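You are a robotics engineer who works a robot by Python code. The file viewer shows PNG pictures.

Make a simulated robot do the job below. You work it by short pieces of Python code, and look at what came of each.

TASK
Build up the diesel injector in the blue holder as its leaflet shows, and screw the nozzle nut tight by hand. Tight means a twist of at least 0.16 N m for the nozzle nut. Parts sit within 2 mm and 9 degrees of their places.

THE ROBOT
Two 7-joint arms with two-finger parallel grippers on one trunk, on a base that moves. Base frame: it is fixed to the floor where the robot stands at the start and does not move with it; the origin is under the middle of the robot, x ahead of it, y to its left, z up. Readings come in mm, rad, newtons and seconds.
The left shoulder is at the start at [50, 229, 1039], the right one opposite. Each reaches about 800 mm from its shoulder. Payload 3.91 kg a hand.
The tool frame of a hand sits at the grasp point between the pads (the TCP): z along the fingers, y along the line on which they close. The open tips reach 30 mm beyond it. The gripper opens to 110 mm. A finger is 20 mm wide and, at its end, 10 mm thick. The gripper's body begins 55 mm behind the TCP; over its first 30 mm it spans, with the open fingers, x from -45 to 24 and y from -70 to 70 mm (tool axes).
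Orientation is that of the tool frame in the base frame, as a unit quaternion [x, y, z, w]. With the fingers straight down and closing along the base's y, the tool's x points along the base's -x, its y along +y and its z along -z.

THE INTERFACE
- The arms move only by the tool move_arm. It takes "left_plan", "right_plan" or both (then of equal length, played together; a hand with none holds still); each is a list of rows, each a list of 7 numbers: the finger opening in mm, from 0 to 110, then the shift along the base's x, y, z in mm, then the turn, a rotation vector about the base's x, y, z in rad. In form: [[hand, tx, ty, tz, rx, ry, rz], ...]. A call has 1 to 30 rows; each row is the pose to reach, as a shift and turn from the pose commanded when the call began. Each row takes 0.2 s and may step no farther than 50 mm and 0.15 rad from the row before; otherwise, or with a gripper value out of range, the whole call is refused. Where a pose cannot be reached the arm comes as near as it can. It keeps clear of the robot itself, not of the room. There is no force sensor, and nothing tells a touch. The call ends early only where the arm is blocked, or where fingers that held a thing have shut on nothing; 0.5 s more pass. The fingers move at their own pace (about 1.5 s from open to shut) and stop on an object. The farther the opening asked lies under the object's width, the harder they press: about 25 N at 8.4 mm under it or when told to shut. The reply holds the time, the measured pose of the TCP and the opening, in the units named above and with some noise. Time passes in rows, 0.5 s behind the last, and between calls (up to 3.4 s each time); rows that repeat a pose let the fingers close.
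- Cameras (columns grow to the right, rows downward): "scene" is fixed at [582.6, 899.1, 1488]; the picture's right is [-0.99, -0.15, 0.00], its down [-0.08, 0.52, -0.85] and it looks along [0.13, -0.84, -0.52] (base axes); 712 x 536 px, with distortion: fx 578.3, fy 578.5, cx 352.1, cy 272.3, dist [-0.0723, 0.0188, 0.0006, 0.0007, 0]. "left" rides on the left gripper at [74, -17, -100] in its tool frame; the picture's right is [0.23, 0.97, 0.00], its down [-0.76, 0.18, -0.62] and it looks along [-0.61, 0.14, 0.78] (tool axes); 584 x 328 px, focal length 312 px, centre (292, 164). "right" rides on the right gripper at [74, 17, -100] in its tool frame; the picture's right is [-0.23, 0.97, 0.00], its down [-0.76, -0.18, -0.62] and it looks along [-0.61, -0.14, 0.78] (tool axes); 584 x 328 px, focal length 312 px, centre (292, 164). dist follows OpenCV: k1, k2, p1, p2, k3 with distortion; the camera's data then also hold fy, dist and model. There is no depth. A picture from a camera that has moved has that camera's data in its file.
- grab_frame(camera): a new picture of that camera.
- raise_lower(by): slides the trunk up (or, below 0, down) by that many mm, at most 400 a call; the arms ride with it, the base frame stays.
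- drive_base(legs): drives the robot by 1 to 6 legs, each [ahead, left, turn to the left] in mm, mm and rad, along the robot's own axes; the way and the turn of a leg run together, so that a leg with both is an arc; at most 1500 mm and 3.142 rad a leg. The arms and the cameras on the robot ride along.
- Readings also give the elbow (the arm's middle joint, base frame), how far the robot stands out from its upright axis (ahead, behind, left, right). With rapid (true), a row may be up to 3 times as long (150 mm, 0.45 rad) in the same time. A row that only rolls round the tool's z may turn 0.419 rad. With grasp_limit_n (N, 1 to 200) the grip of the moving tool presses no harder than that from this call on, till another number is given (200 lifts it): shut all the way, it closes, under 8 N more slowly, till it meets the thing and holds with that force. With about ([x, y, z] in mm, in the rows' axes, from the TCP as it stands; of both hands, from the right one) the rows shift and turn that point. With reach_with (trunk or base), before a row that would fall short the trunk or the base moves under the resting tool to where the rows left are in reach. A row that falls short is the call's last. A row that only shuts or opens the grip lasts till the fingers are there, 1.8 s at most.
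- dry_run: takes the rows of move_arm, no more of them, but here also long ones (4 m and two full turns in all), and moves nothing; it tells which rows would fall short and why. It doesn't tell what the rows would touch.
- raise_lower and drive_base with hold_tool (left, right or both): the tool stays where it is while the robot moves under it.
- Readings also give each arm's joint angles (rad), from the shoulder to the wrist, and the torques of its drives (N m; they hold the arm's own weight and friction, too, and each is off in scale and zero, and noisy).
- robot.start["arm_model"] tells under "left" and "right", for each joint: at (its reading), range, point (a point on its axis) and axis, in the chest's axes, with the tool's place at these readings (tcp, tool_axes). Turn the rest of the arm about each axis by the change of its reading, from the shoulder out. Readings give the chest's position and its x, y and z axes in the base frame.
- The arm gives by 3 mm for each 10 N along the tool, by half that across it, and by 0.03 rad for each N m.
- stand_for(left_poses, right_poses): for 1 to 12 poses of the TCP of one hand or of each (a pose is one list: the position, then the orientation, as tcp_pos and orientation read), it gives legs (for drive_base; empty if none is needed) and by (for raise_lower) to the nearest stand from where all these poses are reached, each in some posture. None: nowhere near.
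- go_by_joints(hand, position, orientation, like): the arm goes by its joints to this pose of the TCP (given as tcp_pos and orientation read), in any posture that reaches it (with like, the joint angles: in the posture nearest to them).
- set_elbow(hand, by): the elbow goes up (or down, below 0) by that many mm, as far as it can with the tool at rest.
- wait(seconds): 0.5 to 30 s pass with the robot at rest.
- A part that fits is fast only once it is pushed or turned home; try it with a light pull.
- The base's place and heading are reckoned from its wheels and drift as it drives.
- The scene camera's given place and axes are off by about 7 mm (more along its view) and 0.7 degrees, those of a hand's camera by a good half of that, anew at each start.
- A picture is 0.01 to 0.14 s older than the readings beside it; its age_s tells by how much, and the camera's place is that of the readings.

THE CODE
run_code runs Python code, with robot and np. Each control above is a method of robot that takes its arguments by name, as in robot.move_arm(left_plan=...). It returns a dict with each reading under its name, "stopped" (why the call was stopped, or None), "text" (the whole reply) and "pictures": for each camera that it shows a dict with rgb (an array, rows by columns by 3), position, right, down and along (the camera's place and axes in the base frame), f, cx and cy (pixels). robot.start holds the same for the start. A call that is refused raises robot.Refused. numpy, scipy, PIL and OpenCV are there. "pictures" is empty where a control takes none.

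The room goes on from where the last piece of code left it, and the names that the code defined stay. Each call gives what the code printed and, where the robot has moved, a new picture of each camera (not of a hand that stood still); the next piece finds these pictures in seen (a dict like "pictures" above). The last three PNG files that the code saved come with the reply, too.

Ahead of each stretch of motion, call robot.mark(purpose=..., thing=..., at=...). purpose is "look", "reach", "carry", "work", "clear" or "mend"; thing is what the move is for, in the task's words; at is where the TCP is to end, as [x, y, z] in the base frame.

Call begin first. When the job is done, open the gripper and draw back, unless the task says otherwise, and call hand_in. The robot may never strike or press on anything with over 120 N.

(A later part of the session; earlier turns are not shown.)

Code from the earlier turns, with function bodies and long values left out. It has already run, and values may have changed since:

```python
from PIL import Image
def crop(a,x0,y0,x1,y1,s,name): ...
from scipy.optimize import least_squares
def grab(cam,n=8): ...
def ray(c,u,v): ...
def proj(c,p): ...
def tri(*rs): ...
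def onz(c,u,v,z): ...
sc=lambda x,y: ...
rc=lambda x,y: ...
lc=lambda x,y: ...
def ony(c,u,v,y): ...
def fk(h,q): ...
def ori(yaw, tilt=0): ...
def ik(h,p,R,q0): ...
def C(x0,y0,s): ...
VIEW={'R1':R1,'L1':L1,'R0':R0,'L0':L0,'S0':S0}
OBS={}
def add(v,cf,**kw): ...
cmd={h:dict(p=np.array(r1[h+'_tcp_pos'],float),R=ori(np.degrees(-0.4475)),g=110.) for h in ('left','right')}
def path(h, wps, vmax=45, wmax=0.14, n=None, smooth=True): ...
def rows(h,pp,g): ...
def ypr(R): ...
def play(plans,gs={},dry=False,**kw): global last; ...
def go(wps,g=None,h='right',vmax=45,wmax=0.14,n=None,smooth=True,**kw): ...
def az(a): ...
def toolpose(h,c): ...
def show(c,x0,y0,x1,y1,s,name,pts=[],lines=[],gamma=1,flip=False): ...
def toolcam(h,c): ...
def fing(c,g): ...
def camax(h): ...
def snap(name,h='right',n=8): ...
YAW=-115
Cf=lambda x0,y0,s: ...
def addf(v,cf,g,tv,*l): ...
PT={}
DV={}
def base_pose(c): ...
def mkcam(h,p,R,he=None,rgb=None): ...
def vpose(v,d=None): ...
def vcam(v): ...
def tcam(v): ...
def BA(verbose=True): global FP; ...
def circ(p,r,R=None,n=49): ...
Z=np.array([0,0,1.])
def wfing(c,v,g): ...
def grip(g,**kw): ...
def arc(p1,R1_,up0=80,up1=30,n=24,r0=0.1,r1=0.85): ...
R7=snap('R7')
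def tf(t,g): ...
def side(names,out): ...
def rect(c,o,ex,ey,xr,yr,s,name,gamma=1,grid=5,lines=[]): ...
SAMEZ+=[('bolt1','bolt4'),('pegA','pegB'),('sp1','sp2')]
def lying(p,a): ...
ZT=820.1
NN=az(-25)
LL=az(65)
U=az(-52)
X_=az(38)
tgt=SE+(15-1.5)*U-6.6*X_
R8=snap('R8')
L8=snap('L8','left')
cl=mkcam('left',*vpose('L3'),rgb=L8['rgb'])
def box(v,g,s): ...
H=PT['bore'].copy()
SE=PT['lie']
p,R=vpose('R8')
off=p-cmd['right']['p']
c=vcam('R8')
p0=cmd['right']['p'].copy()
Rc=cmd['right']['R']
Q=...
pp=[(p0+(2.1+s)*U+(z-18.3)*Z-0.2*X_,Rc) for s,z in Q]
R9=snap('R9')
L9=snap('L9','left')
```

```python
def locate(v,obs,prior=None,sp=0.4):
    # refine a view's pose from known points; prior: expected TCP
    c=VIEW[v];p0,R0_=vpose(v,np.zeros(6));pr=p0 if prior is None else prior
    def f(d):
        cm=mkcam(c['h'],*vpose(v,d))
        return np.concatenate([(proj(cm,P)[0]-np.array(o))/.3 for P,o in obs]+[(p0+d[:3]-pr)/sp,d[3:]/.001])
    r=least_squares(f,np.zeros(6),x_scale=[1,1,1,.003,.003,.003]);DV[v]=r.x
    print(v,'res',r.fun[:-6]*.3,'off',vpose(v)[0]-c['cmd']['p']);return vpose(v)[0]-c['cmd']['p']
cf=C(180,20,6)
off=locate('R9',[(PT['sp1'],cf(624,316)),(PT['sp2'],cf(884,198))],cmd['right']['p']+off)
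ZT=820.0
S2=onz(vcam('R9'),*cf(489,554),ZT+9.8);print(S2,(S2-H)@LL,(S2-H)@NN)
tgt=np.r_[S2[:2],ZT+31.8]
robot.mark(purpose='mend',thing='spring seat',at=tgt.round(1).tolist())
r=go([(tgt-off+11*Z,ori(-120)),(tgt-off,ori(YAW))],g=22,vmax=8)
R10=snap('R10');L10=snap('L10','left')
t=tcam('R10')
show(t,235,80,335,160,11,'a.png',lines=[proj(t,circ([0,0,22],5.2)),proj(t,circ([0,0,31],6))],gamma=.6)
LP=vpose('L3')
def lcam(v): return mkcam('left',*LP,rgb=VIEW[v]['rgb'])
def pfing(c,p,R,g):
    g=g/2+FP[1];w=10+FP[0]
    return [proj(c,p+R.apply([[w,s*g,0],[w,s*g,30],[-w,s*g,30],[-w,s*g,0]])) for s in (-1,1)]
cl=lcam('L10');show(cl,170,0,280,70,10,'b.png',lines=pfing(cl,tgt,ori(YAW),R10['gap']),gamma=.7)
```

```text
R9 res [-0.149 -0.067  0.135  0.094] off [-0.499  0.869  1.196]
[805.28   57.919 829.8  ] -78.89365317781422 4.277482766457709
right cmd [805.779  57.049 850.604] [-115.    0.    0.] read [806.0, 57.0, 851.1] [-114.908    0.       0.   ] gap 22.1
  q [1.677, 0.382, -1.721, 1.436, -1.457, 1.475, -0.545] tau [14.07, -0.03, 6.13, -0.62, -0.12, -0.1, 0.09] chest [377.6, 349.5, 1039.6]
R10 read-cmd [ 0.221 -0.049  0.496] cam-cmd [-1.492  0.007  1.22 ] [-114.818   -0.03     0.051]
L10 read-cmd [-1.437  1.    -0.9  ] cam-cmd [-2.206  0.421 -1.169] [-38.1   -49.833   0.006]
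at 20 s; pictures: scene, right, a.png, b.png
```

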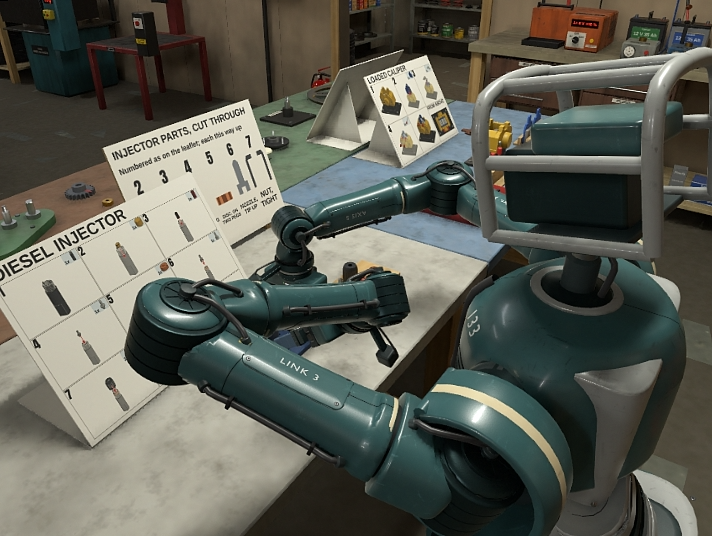

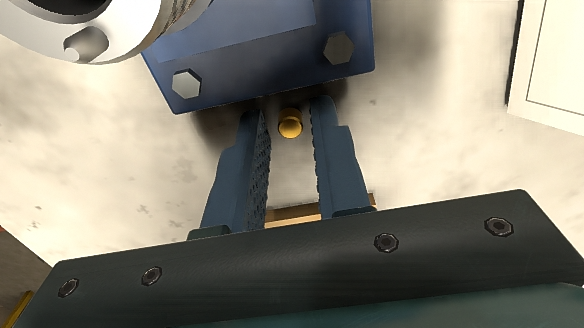

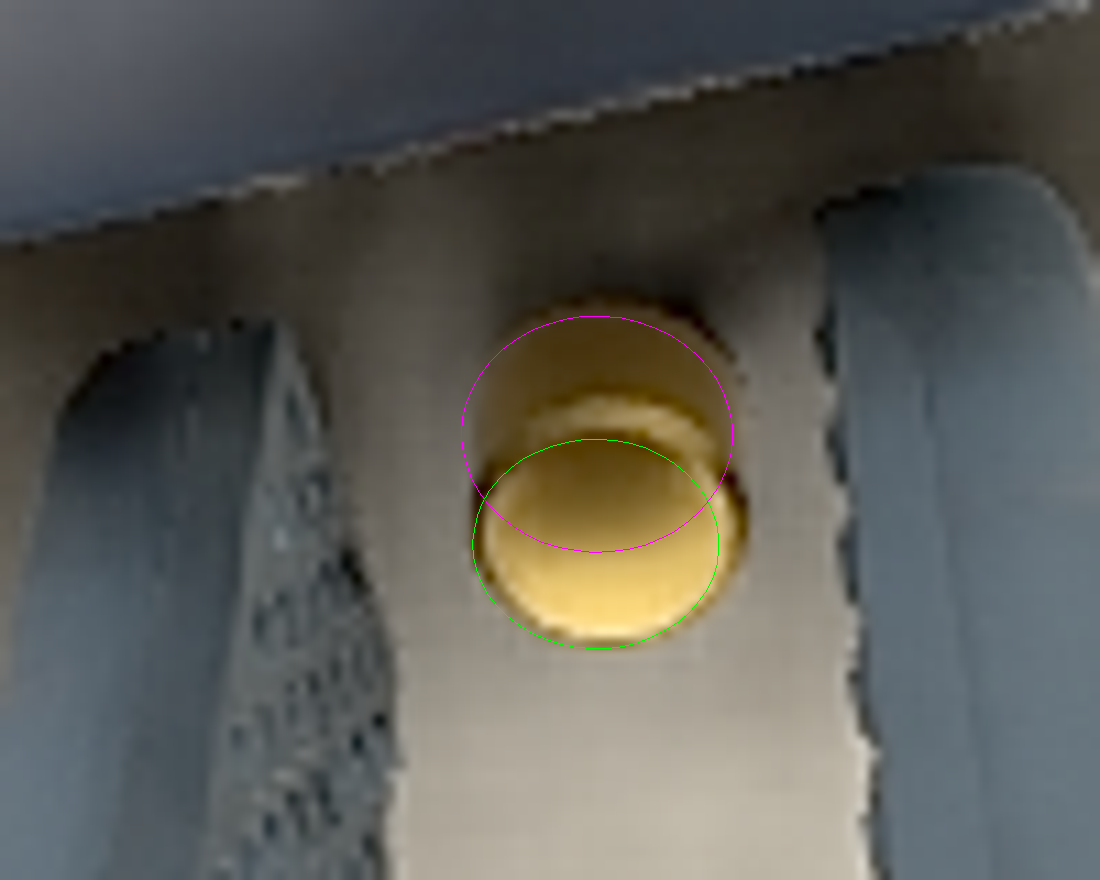

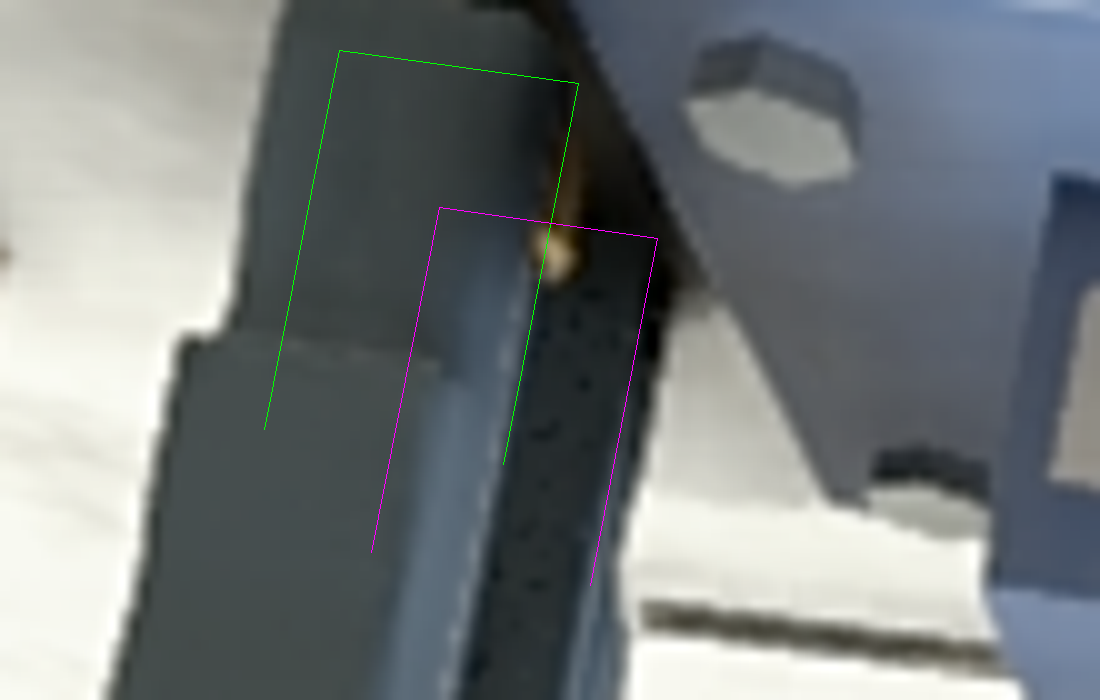

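```python
r=grip(9.5)
R11=snap('R11');print(r['time_s'])
r=go([(cmd['right']['p']+5*Z,cmd['right']['R'])],n=4)
R12=snap('R12');L12=snap('L12','left');print(r['time_s'])
for v in ('R11','R12'):
    t=tcam(v);show(t,265,95,315,150,14,f'/tmp/w/{v}.bmp',lines=[proj(t,circ([0.5,0,22],5.2)),proj(t,circ([0.5,0,31],6))],gamma=.6)
side(['/tmp/w/R11.bmp','/tmp/w/R12.bmp'],'a.png')
cl=lcam('L12');show(cl,170,0,280,70,10,'b.png',gamma=.6)
```

```text
right cmd [805.779  57.049 850.604] [-115.    0.    0.] read [806.0, 57.1, 850.9] [-114.908    0.       0.   ] gap 11.6
  q [1.677, 0.382, -1.721, 1.436, -1.459, 1.475, -0.545] tau [14.54, 0.62, 6.32, -0.16, 0.01, 0.0, 0.02] chest [377.6, 349.5, 1039.6]
R11 read-cmd [0.221 0.051 0.296] cam-cmd [-1.497  0.009  1.02 ] [-114.825   -0.031    0.054]
20.1
right cmd [805.779  57.049 855.604] [-115.    0.    0.] read [806.5, 57.6, 856.7] [-114.908    0.       0.   ] gap 11.6
  q [1.684, 0.384, -1.716, 1.438, -1.452, 1.484, -0.543] tau [14.85, 0.75, 6.31, -0.11, 0.0, 0.07, -0.07] chest [377.6, 349.5, 1039.6]
R12 read-cmd [0.721 0.551 1.096] cam-cmd [-1.099 -0.738  0.669] [-114.91     0.085    0.055]
L12 read-cmd [-1.437  1.    -0.9  ] cam-cmd [-2.207  0.421 -1.172] [-38.103 -49.832   0.009]
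21.2
at 21 s; pictures: scene, right, a.png, b.png
```

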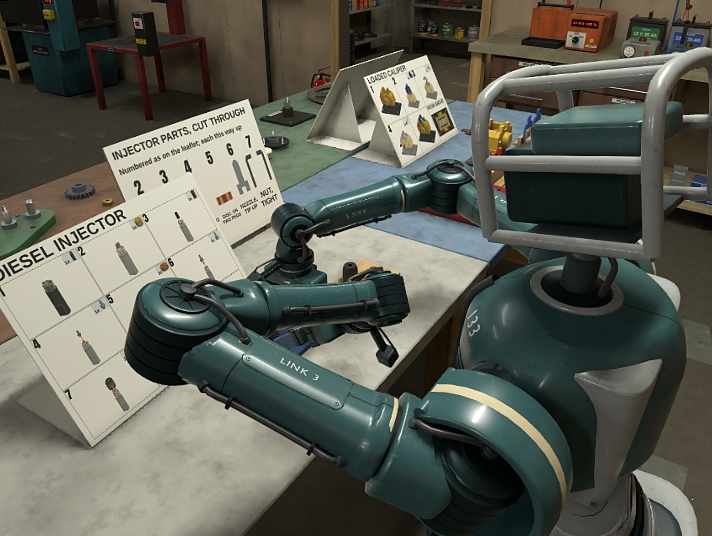

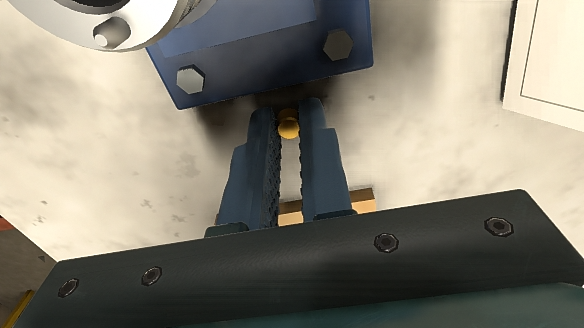

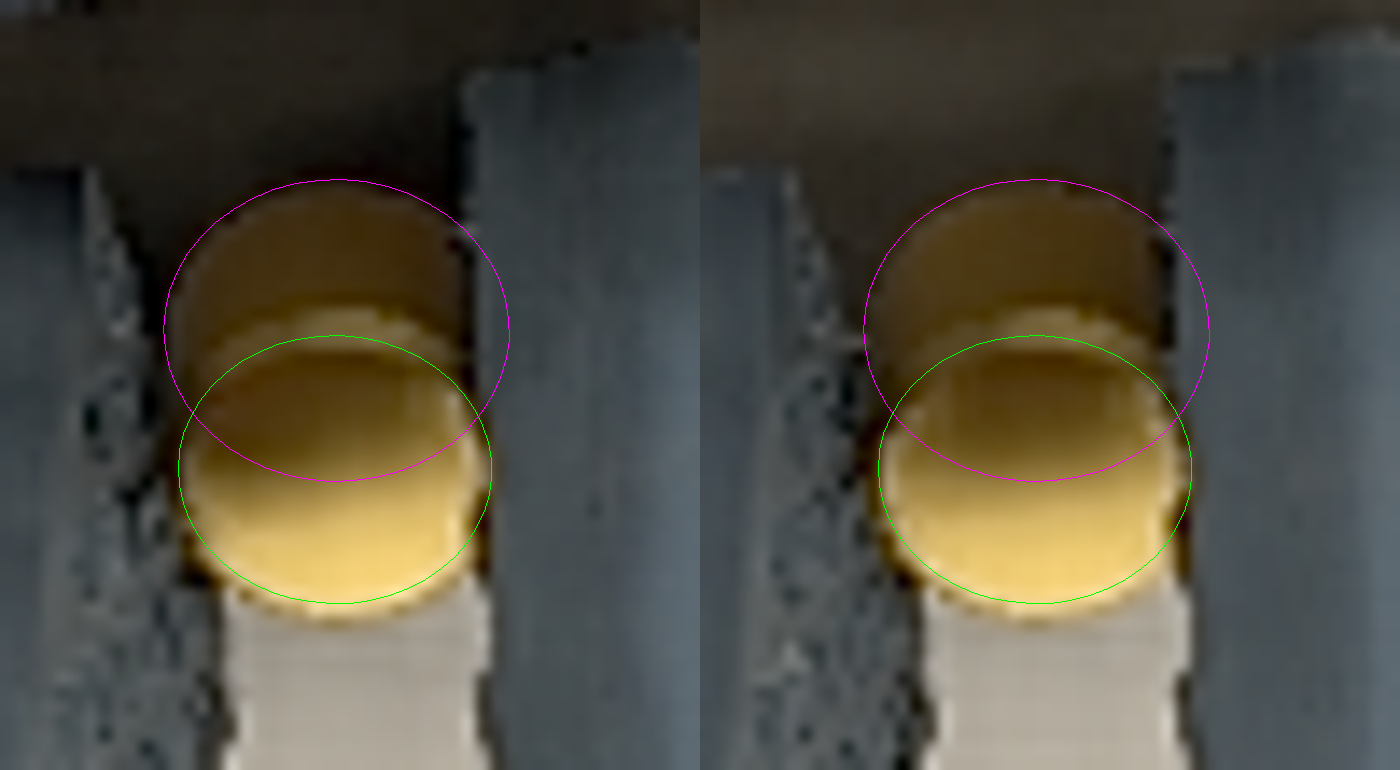

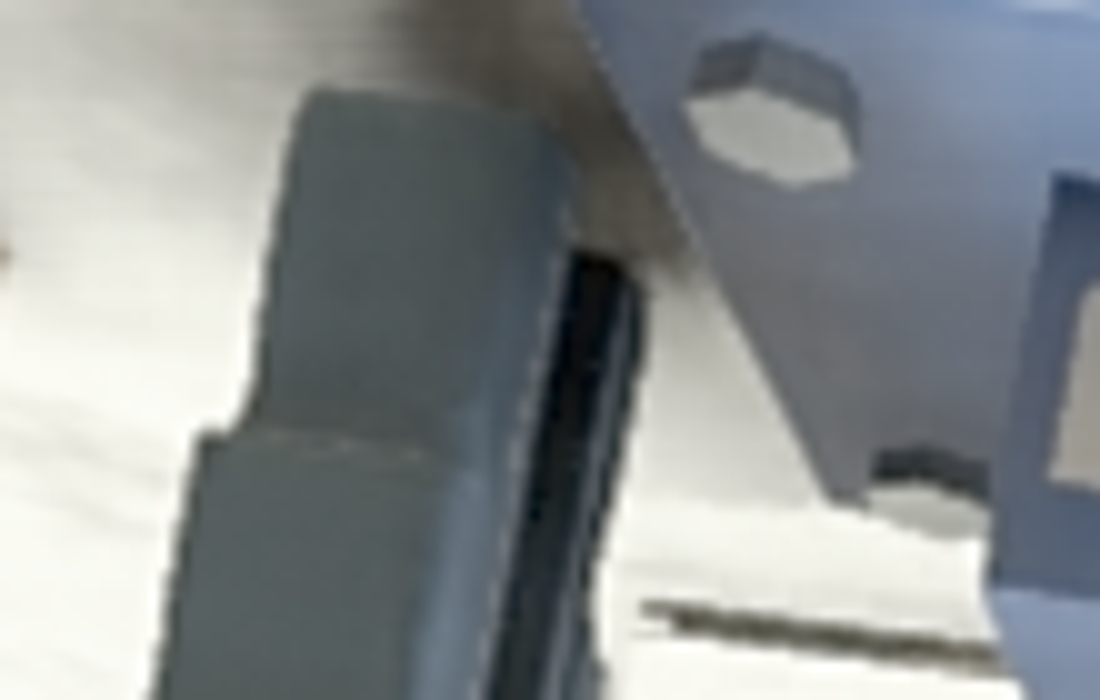

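```python
off=np.array([-0.7,0.5,1.1])
w=arc(H+44*Z-off,ori(YAW),125,22)
print(np.array([[(x[0]-H)@LL,x[0][2]-32-H[2]] for x in w[::2]]).T)
robot.mark(purpose='carry',thing='spring seat',at=(H+31*Z).round(1).tolist())
r=go(w,vmax=20);print(r['time_s'])
R13=snap('R13');L13=snap('L13','left')
t=tcam('R13')
show(t,250,65,330,150,13,'a.png',lines=[proj(t,circ([0,0,22],5.2)),proj(t,circ([0,0,31],6)),proj(t,circ([0,0,44],6.5)),proj(t,circ([0,0,44],11))],gamma=.6)
cl=lcam('L13')
show(cl,260,125,330,195,14,'b.png',lines=[proj(cl,circ(H,11))]+pfing(cl,H+44*Z,ori(YAW),R13['gap'])+[proj(cl,circ(H+12.2*Z,5.2))],gamma=.8,flip=True)
```

```text
[[-79.069 -76.063 -70.578 -63.165 -54.375 -44.76  -34.868 -25.253 -16.463  -9.05   -3.565  -0.559]
 [-80.853 -54.476 -32.653 -15.053  -1.344   8.805  15.726  19.749  21.208  20.433  17.756  13.509]]
right cmd [835.445 130.728 962.358] [-115.    0.    0.] read [836.3, 132.0, 962.3] [-114.908    0.       0.   ] gap 11.6
  q [1.847, 0.14, -1.625, 1.213, -1.309, 1.653, -0.508] tau [14.57, 1.79, 5.57, -0.42, -0.08, -0.13, -0.04] chest [377.5, 349.6, 1039.8]
23.7
R13 read-cmd [ 0.855  1.272 -0.058] cam-cmd [-1.236  0.912  0.699] [-114.937   -0.05     0.028]
L13 read-cmd [-1.537  1.    -0.9  ] cam-cmd [-2.213  0.409 -1.165] [-38.114 -49.834   0.016]
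at 24 s; pictures: scene, right, a.png, b.png
```

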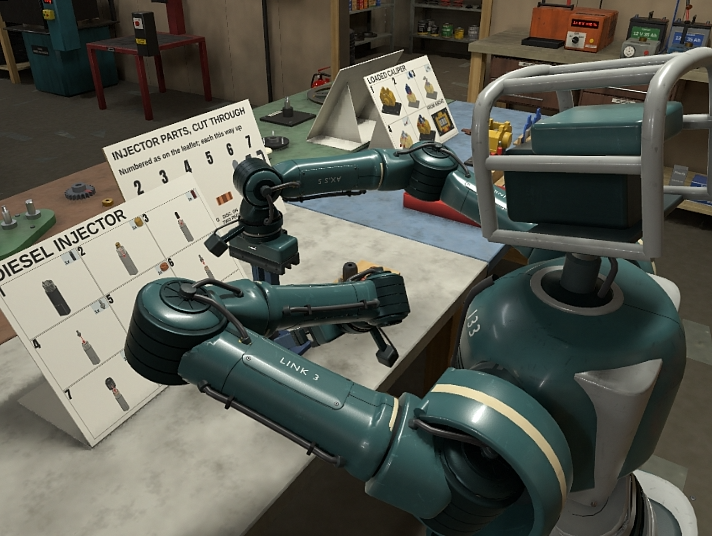

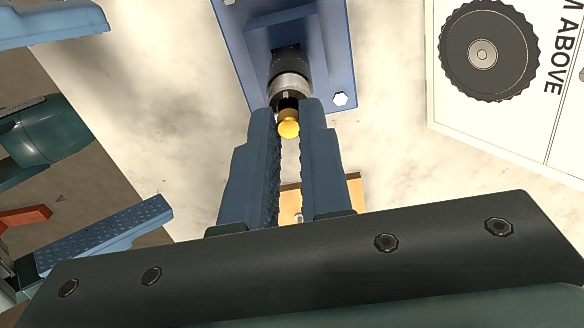

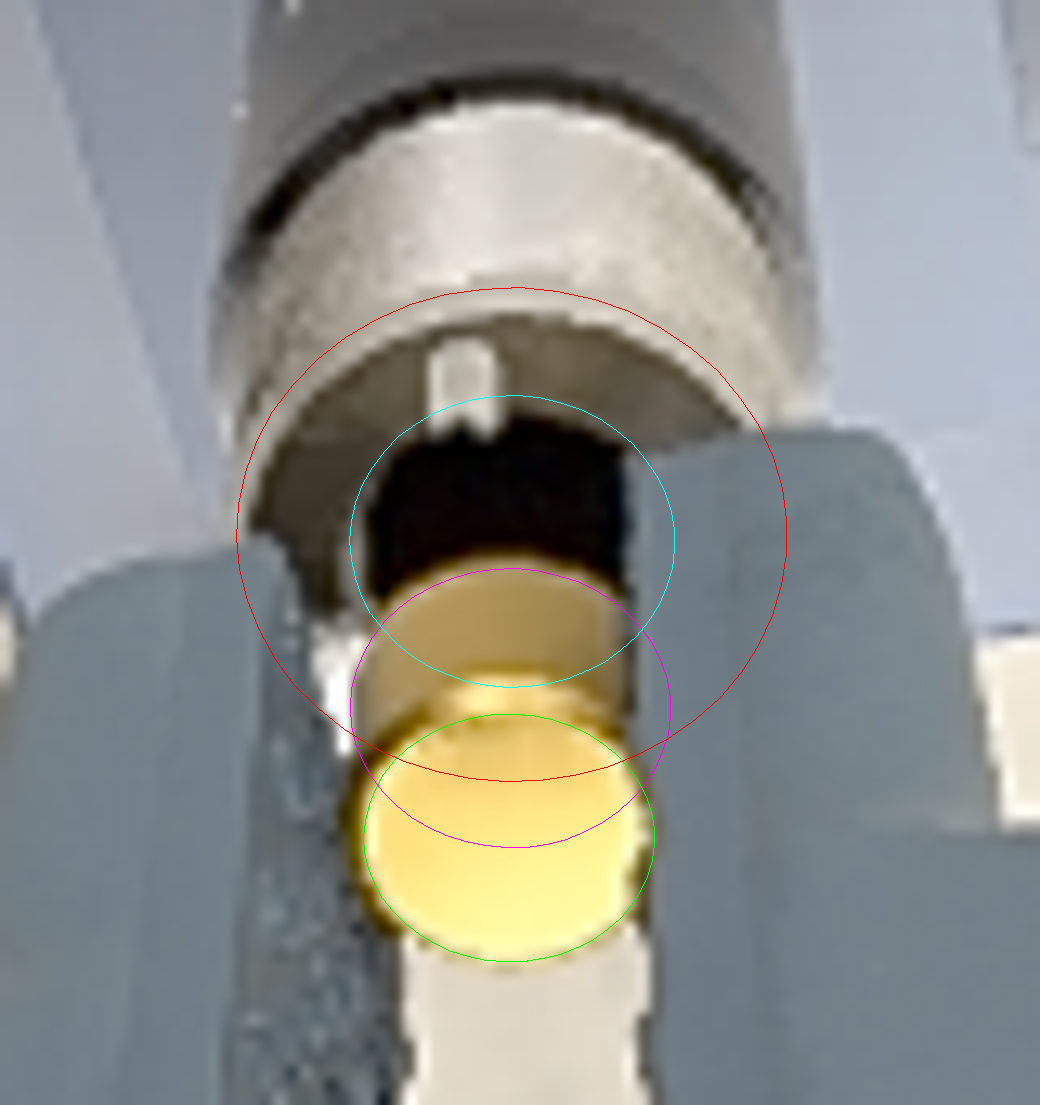

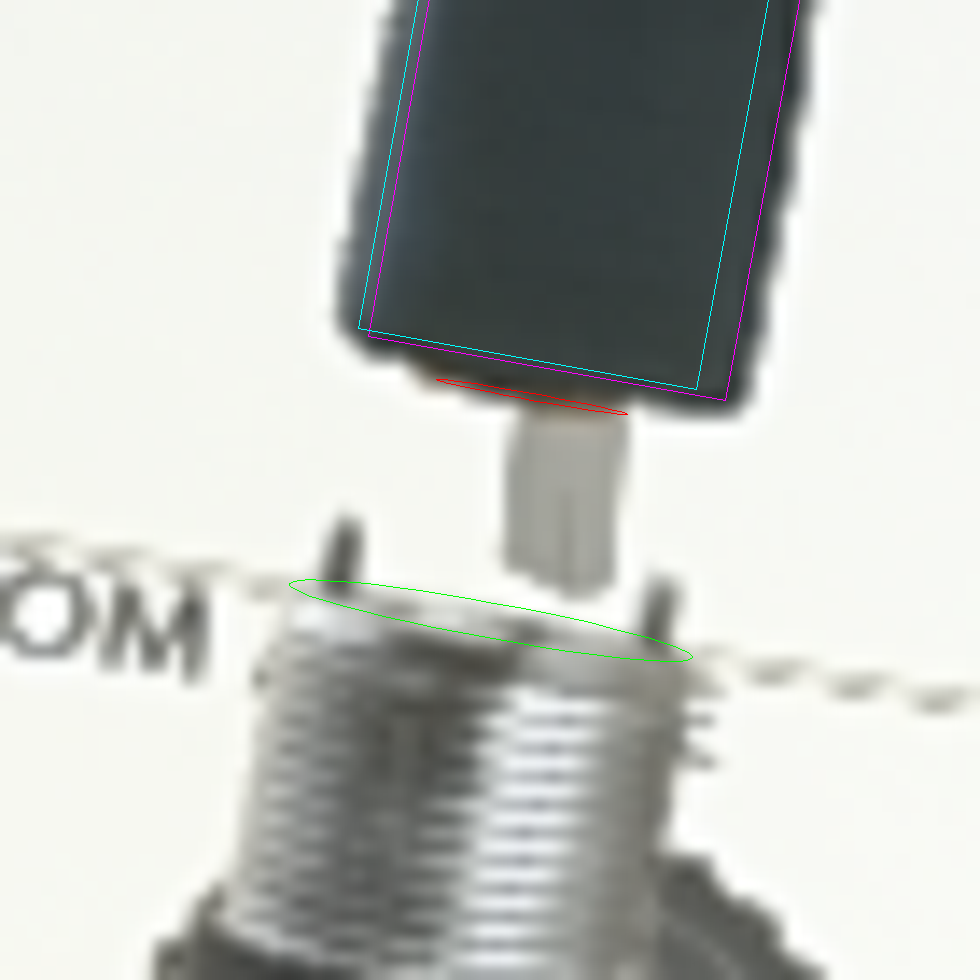

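```python
from scipy.ndimage import map_coordinates
def samp(c,P,ch=None):
    uv=proj(c,P.reshape(-1,3));g=c['rgb'].mean(2) if ch is None else c['rgb']@np.array(ch)
    return map_coordinates(g,[uv[:,1],uv[:,0]],order=3).reshape(P.shape[:-1])
LBG=lcam('L3')
def sideview(v,name,zr=(-10,25),xr=(-18,18),s=30,diff=True,gamma=.8,lines=[]):
    c=lcam(v);rect(c,H,-LL,Z,xr,zr,s,'/tmp/w/a.bmp',gamma=gamma,lines=lines)
    if diff:
        k=np.median(c['rgb'][130:200,340:380]/LBG['rgb'][130:200,340:380],axis=(0,1))
        d=dict(c);d['rgb']=np.clip(220*(c['rgb']+5)/(k*LBG['rgb']+5),0,255)
        rect(d,H,-LL,Z,xr,zr,s,'/tmp/w/b.bmp',lines=lines);side(['/tmp/w/a.bmp','/tmp/w/b.bmp'],name)
    else: Image.open('/tmp/w/a.bmp').save(name)
sideview('L13','a.png',xr=(-14,14),zr=(-6,20),s=28)
t=tcam('R13')
rect(t,[0,0,43.6],[0,1,0],[1,0,0],(-14,14),(-8,16),30,'/tmp/w/a.bmp',gamma=.6,lines=[circ([0,0,0],6.3),circ([0,0,0],10.5)])
rect(t,[0,0,22],[0,1,0],[1,0,0],(-10,10),(-8,16),30,'/tmp/w/b.bmp',gamma=.9,lines=[circ([0,0,0],5.2)])
side(['/tmp/w/a.bmp','/tmp/w/b.bmp'],'b.png')
rect(vcam('R7'),H,NN,LL,(-14,14),(-14,14),30,'c.png',gamma=.6,lines=[circ([0,0,0],6.3),circ([0,0,0],10.5)])
```

```text
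at 24 s; pictures: a.png, b.png, c.png
```

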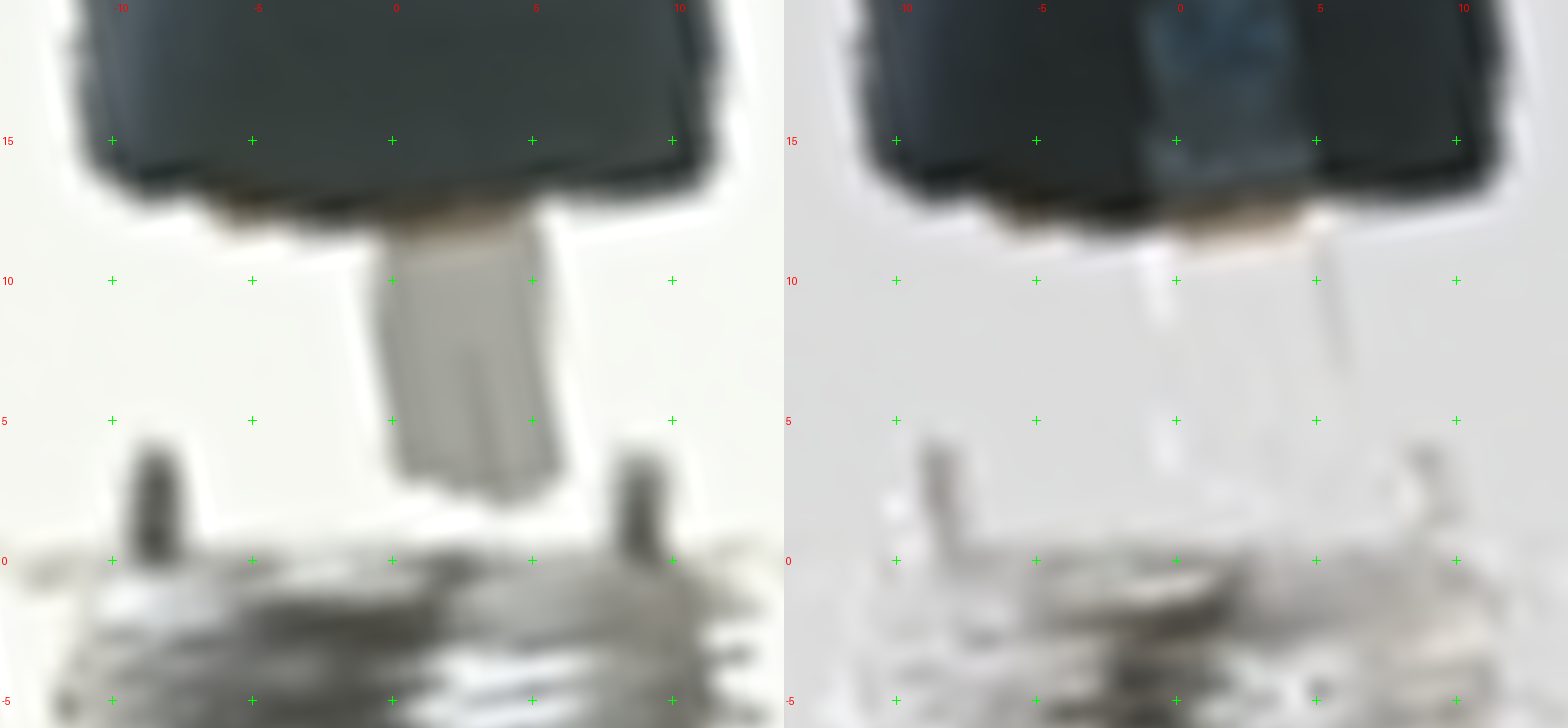

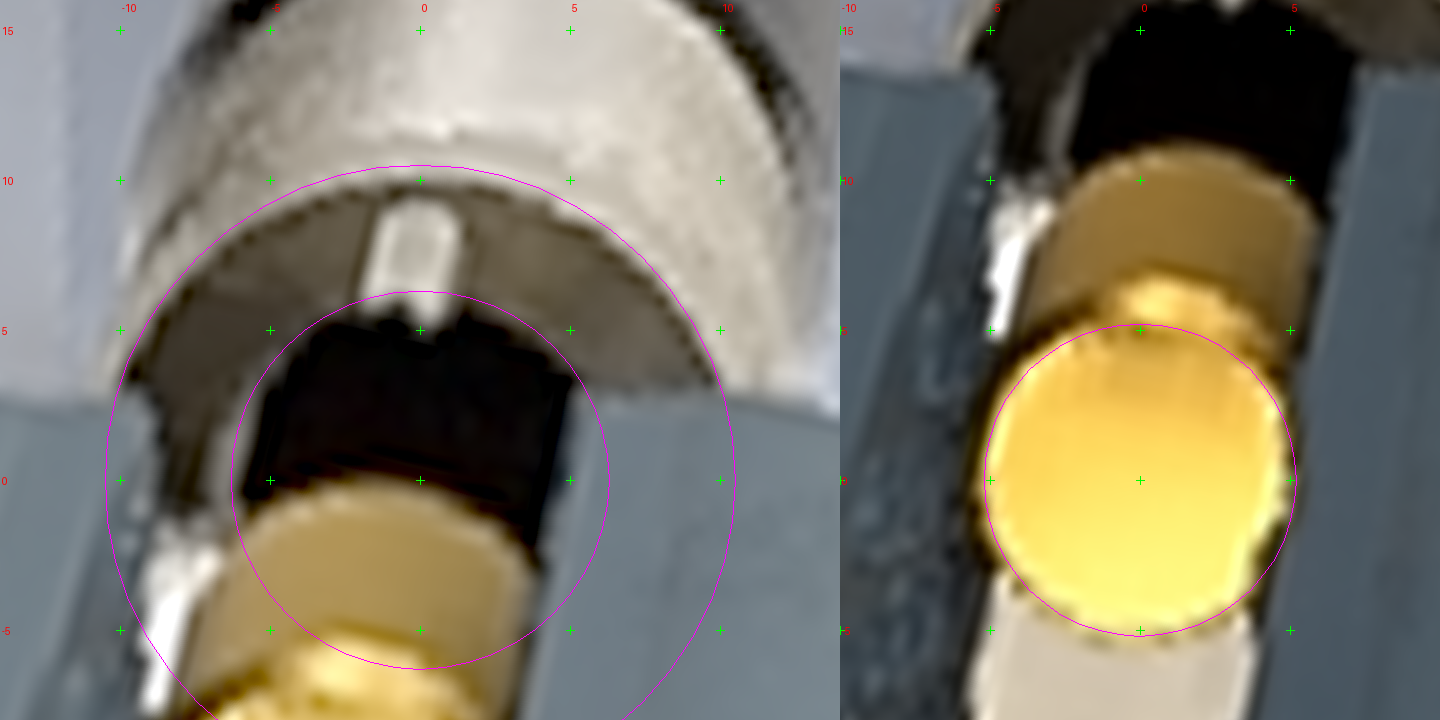

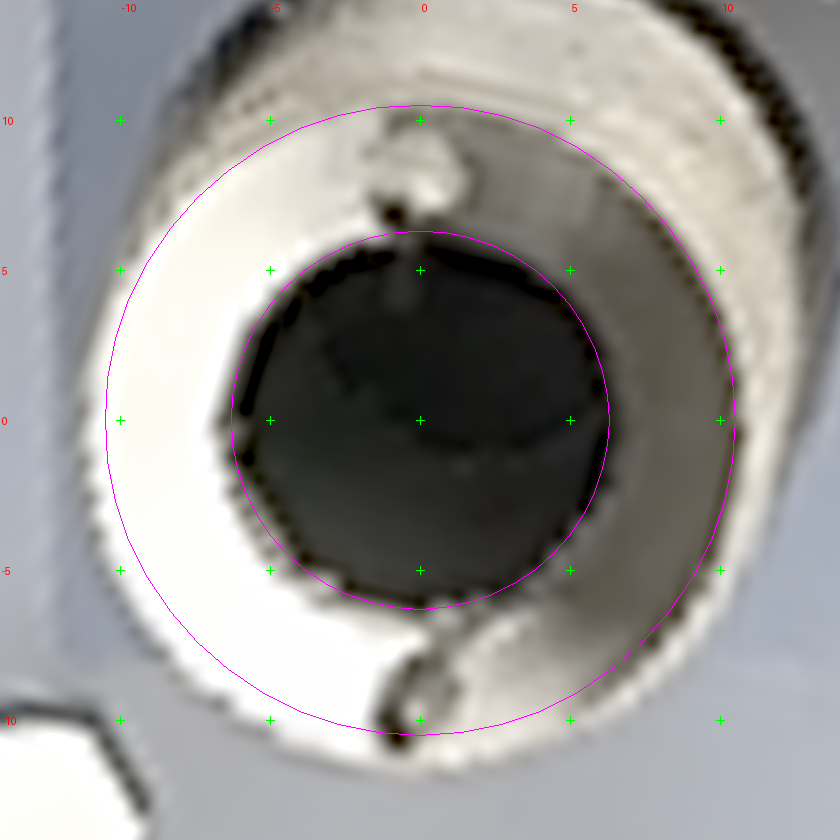

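```python
p1=cmd['right']['p']-0.85*LL+0.1*NN
r=go([(p1-6*Z,ori(YAW)),(p1-13.0*Z,ori(YAW))],vmax=4.5);print(r['time_s'])
R14=snap('R14');L14=snap('L14','left')
sideview('L14','a.png',xr=(-14,14),zr=(-10,10),s=28,diff=False)
def topview(v,zs,name,rs,xr=(-14,14),yr=(-10,16),s=26,gamma=.7):
    t=tcam(v);ns=[]
    for i,(z,r_) in enumerate(zip(zs,rs)):
        ns.append(f'/tmp/w/t{i}.bmp');rect(t,[0,0,z],[0,1,0],[1,0,0],xr,yr,s,ns[-1],gamma=gamma,lines=[circ([0,0,0],x) for x in r_])
    side(ns,name)
topview('R14',[30.6,22],'b.png',[(6.3,10.5),(5.2,)],gamma=.6)
```

```text
right cmd [835.177 129.916 949.358] [-115.    0.    0.] read [835.1, 131.1, 949.5] [-114.908    0.097    0.062] gap 11.6
  q [1.827, 0.148, -1.635, 1.234, -1.323, 1.63, -0.499] tau [14.38, 1.47, 5.67, -0.73, -0.03, 0.1, -0.1] chest [377.5, 349.5, 1039.8]
24.8
R14 read-cmd [-0.077  1.184  0.142] cam-cmd [-1.538  0.108  0.78 ] [-114.867    0.113    0.051]
L14 read-cmd [-1.437  1.    -0.9  ] cam-cmd [-2.2    0.433 -1.179] [-38.096 -49.828   0.008]
at 25 s; pictures: scene, right, a.png, b.png
```

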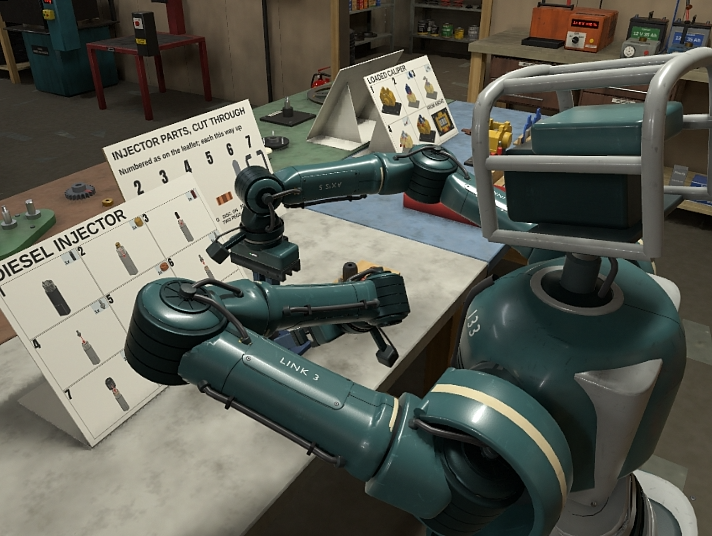

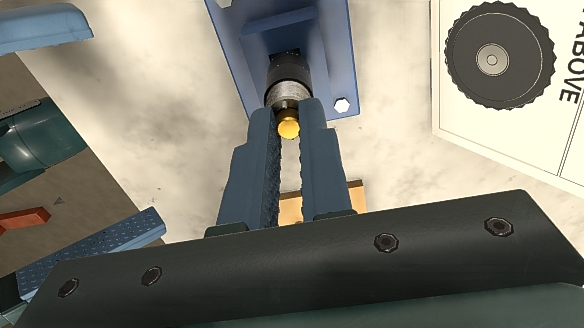

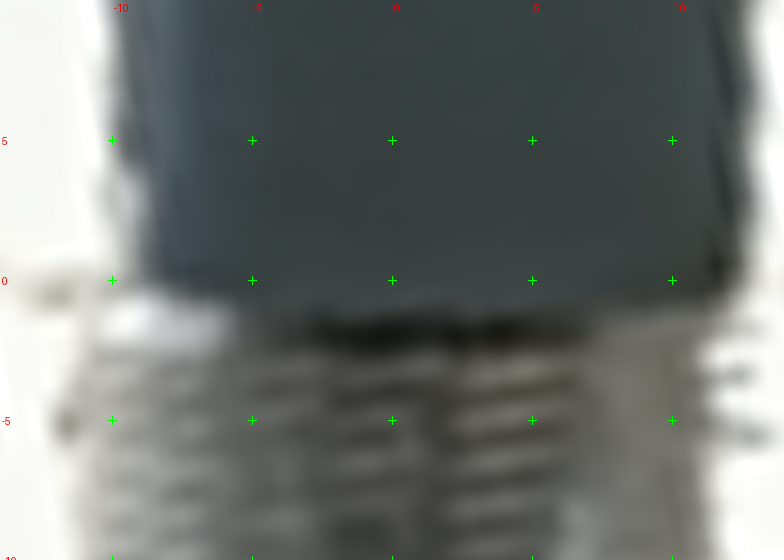

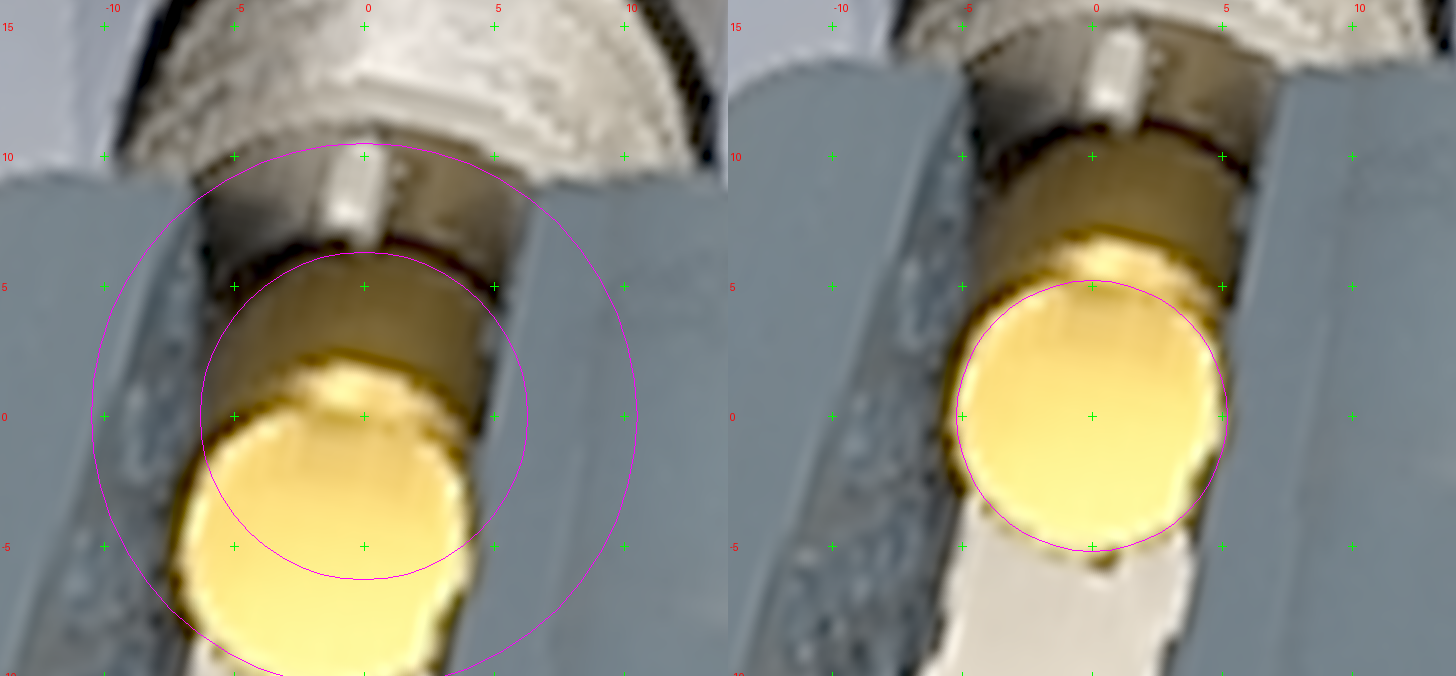

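```python
BORE_CMD=cmd['right']['p']+0.7*LL;BORE_CMD[2]-=30.6   # commanded TCP that would put the TCP on the bore's top centre
print(BORE_CMD,H-BORE_CMD)
robot.mark(purpose='clear',thing='spring seat',at=(H+31*Z).round(1).tolist())
r=grip(22)
R15=snap('R15')
topview('R15',[30.6],'a.png',[(6.3,10.5)],gamma=.5,yr=(-14,14),s=30)
```

```text
[835.473 130.55  918.758] [-0.727  0.678  0.7  ]
right cmd [835.177 129.916 949.358] [-115.    0.    0.] read [835.1, 131.1, 949.6] [-114.908    0.097    0.062] gap 22.5
  q [1.827, 0.148, -1.635, 1.234, -1.323, 1.63, -0.499] tau [14.67, 0.93, 5.56, -0.86, -0.01, 0.03, -0.01] chest [377.5, 349.5, 1039.8]
R15 read-cmd [-0.077  1.184  0.242] cam-cmd [-1.545  0.107  0.784] [-114.865    0.111    0.046]
at 25 s; pictures: scene, right, a.png
```

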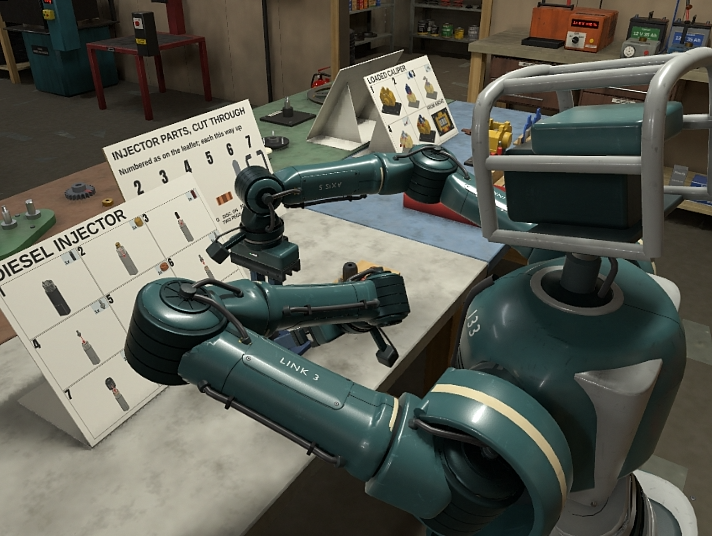

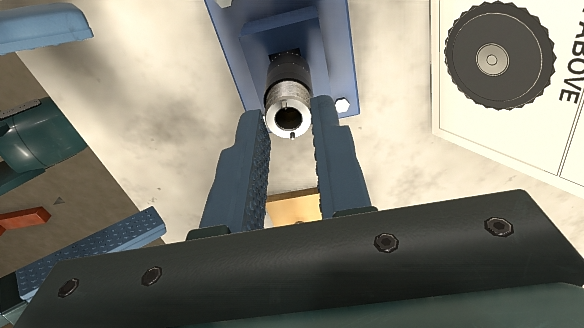

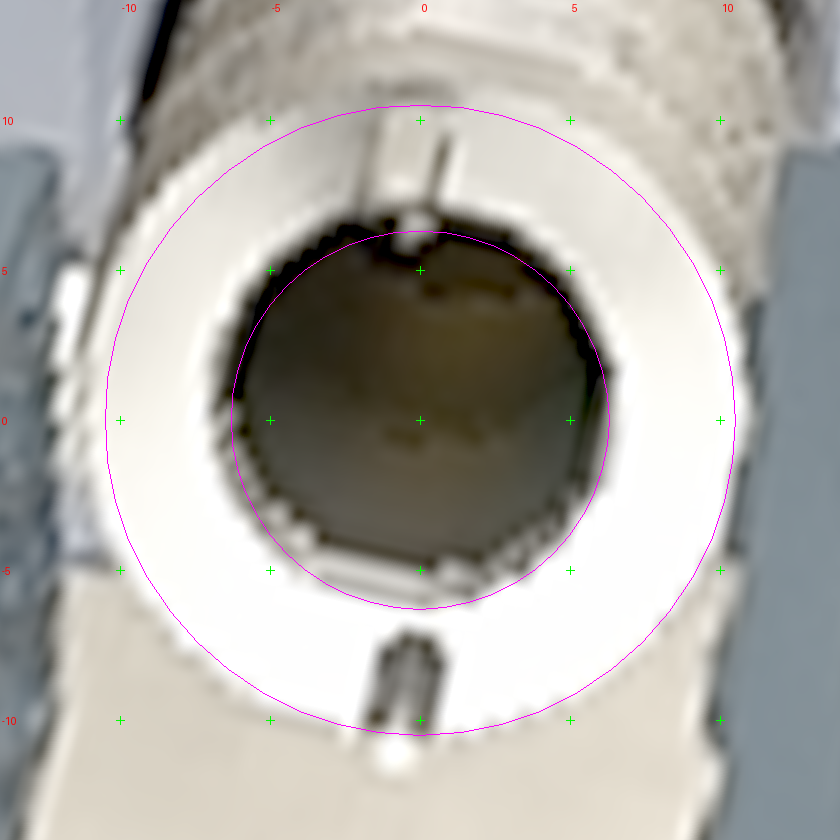

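```python
BORE_CMD=BORE_CMD-0.25*NN-0.15*LL;off=H-BORE_CMD;print(off)
SP=onz(vcam('R1'),*OBS['R1','spr'],851.5);print(SP)
robot.mark(purpose='reach',thing='red spring',at=[round(SP[0],1),round(SP[1],1),869])
w=arc(np.r_[SP[:2],895]-off,ori(-65),55,85,r0=.15,r1=.9)
print(np.array([[(x[0]-H)@LL,x[0][2]-29] for x in w[::2]]).T)
r=go(w,g=26,vmax=42)
R16=snap('R16');c=vcam('R16')
show(c,150,30,430,210,5,'a.png',lines=[proj(c,circ(SP,5.5)),proj(c,circ(SP-22*Z,5.5))],pts=proj(c,[PT[k] for k in ('noz','nut','pin')]),gamma=.7)
show(c,255,70,315,135,16,'b.png',gamma=.7)
```

```text
[-0.437  0.708  0.7  ]
[702.992 -96.579 851.5  ]
[[  -2.332  -12.248  -30.338  -54.787  -83.778 -115.493 -148.117 -179.832 -208.822 -233.271 -251.362 -261.277]
 [ 926.818  937.27   944.491  948.551  949.519  947.467  942.462  934.576  923.878  910.438  894.326  875.611]]
right cmd [703.429 -97.287 894.3  ] [-65.   0.   0.] read [704.0, -96.0, 895.8] [-64.996   0.29   -0.185] gap 26.3
  q [1.716, 0.887, -1.625, 1.656, -1.468, 1.625, -1.682] tau [12.77, -1.12, 6.27, -0.52, 0.0, 0.11, -0.03] chest [378.6, 349.7, 1039.6]
R16 read-cmd [0.571 1.287 1.5  ] cam-cmd [ 0.103 -0.364  2.124] [-65.08    0.421  -0.227]
at 28 s; pictures: scene, right, a.png, b.png
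```

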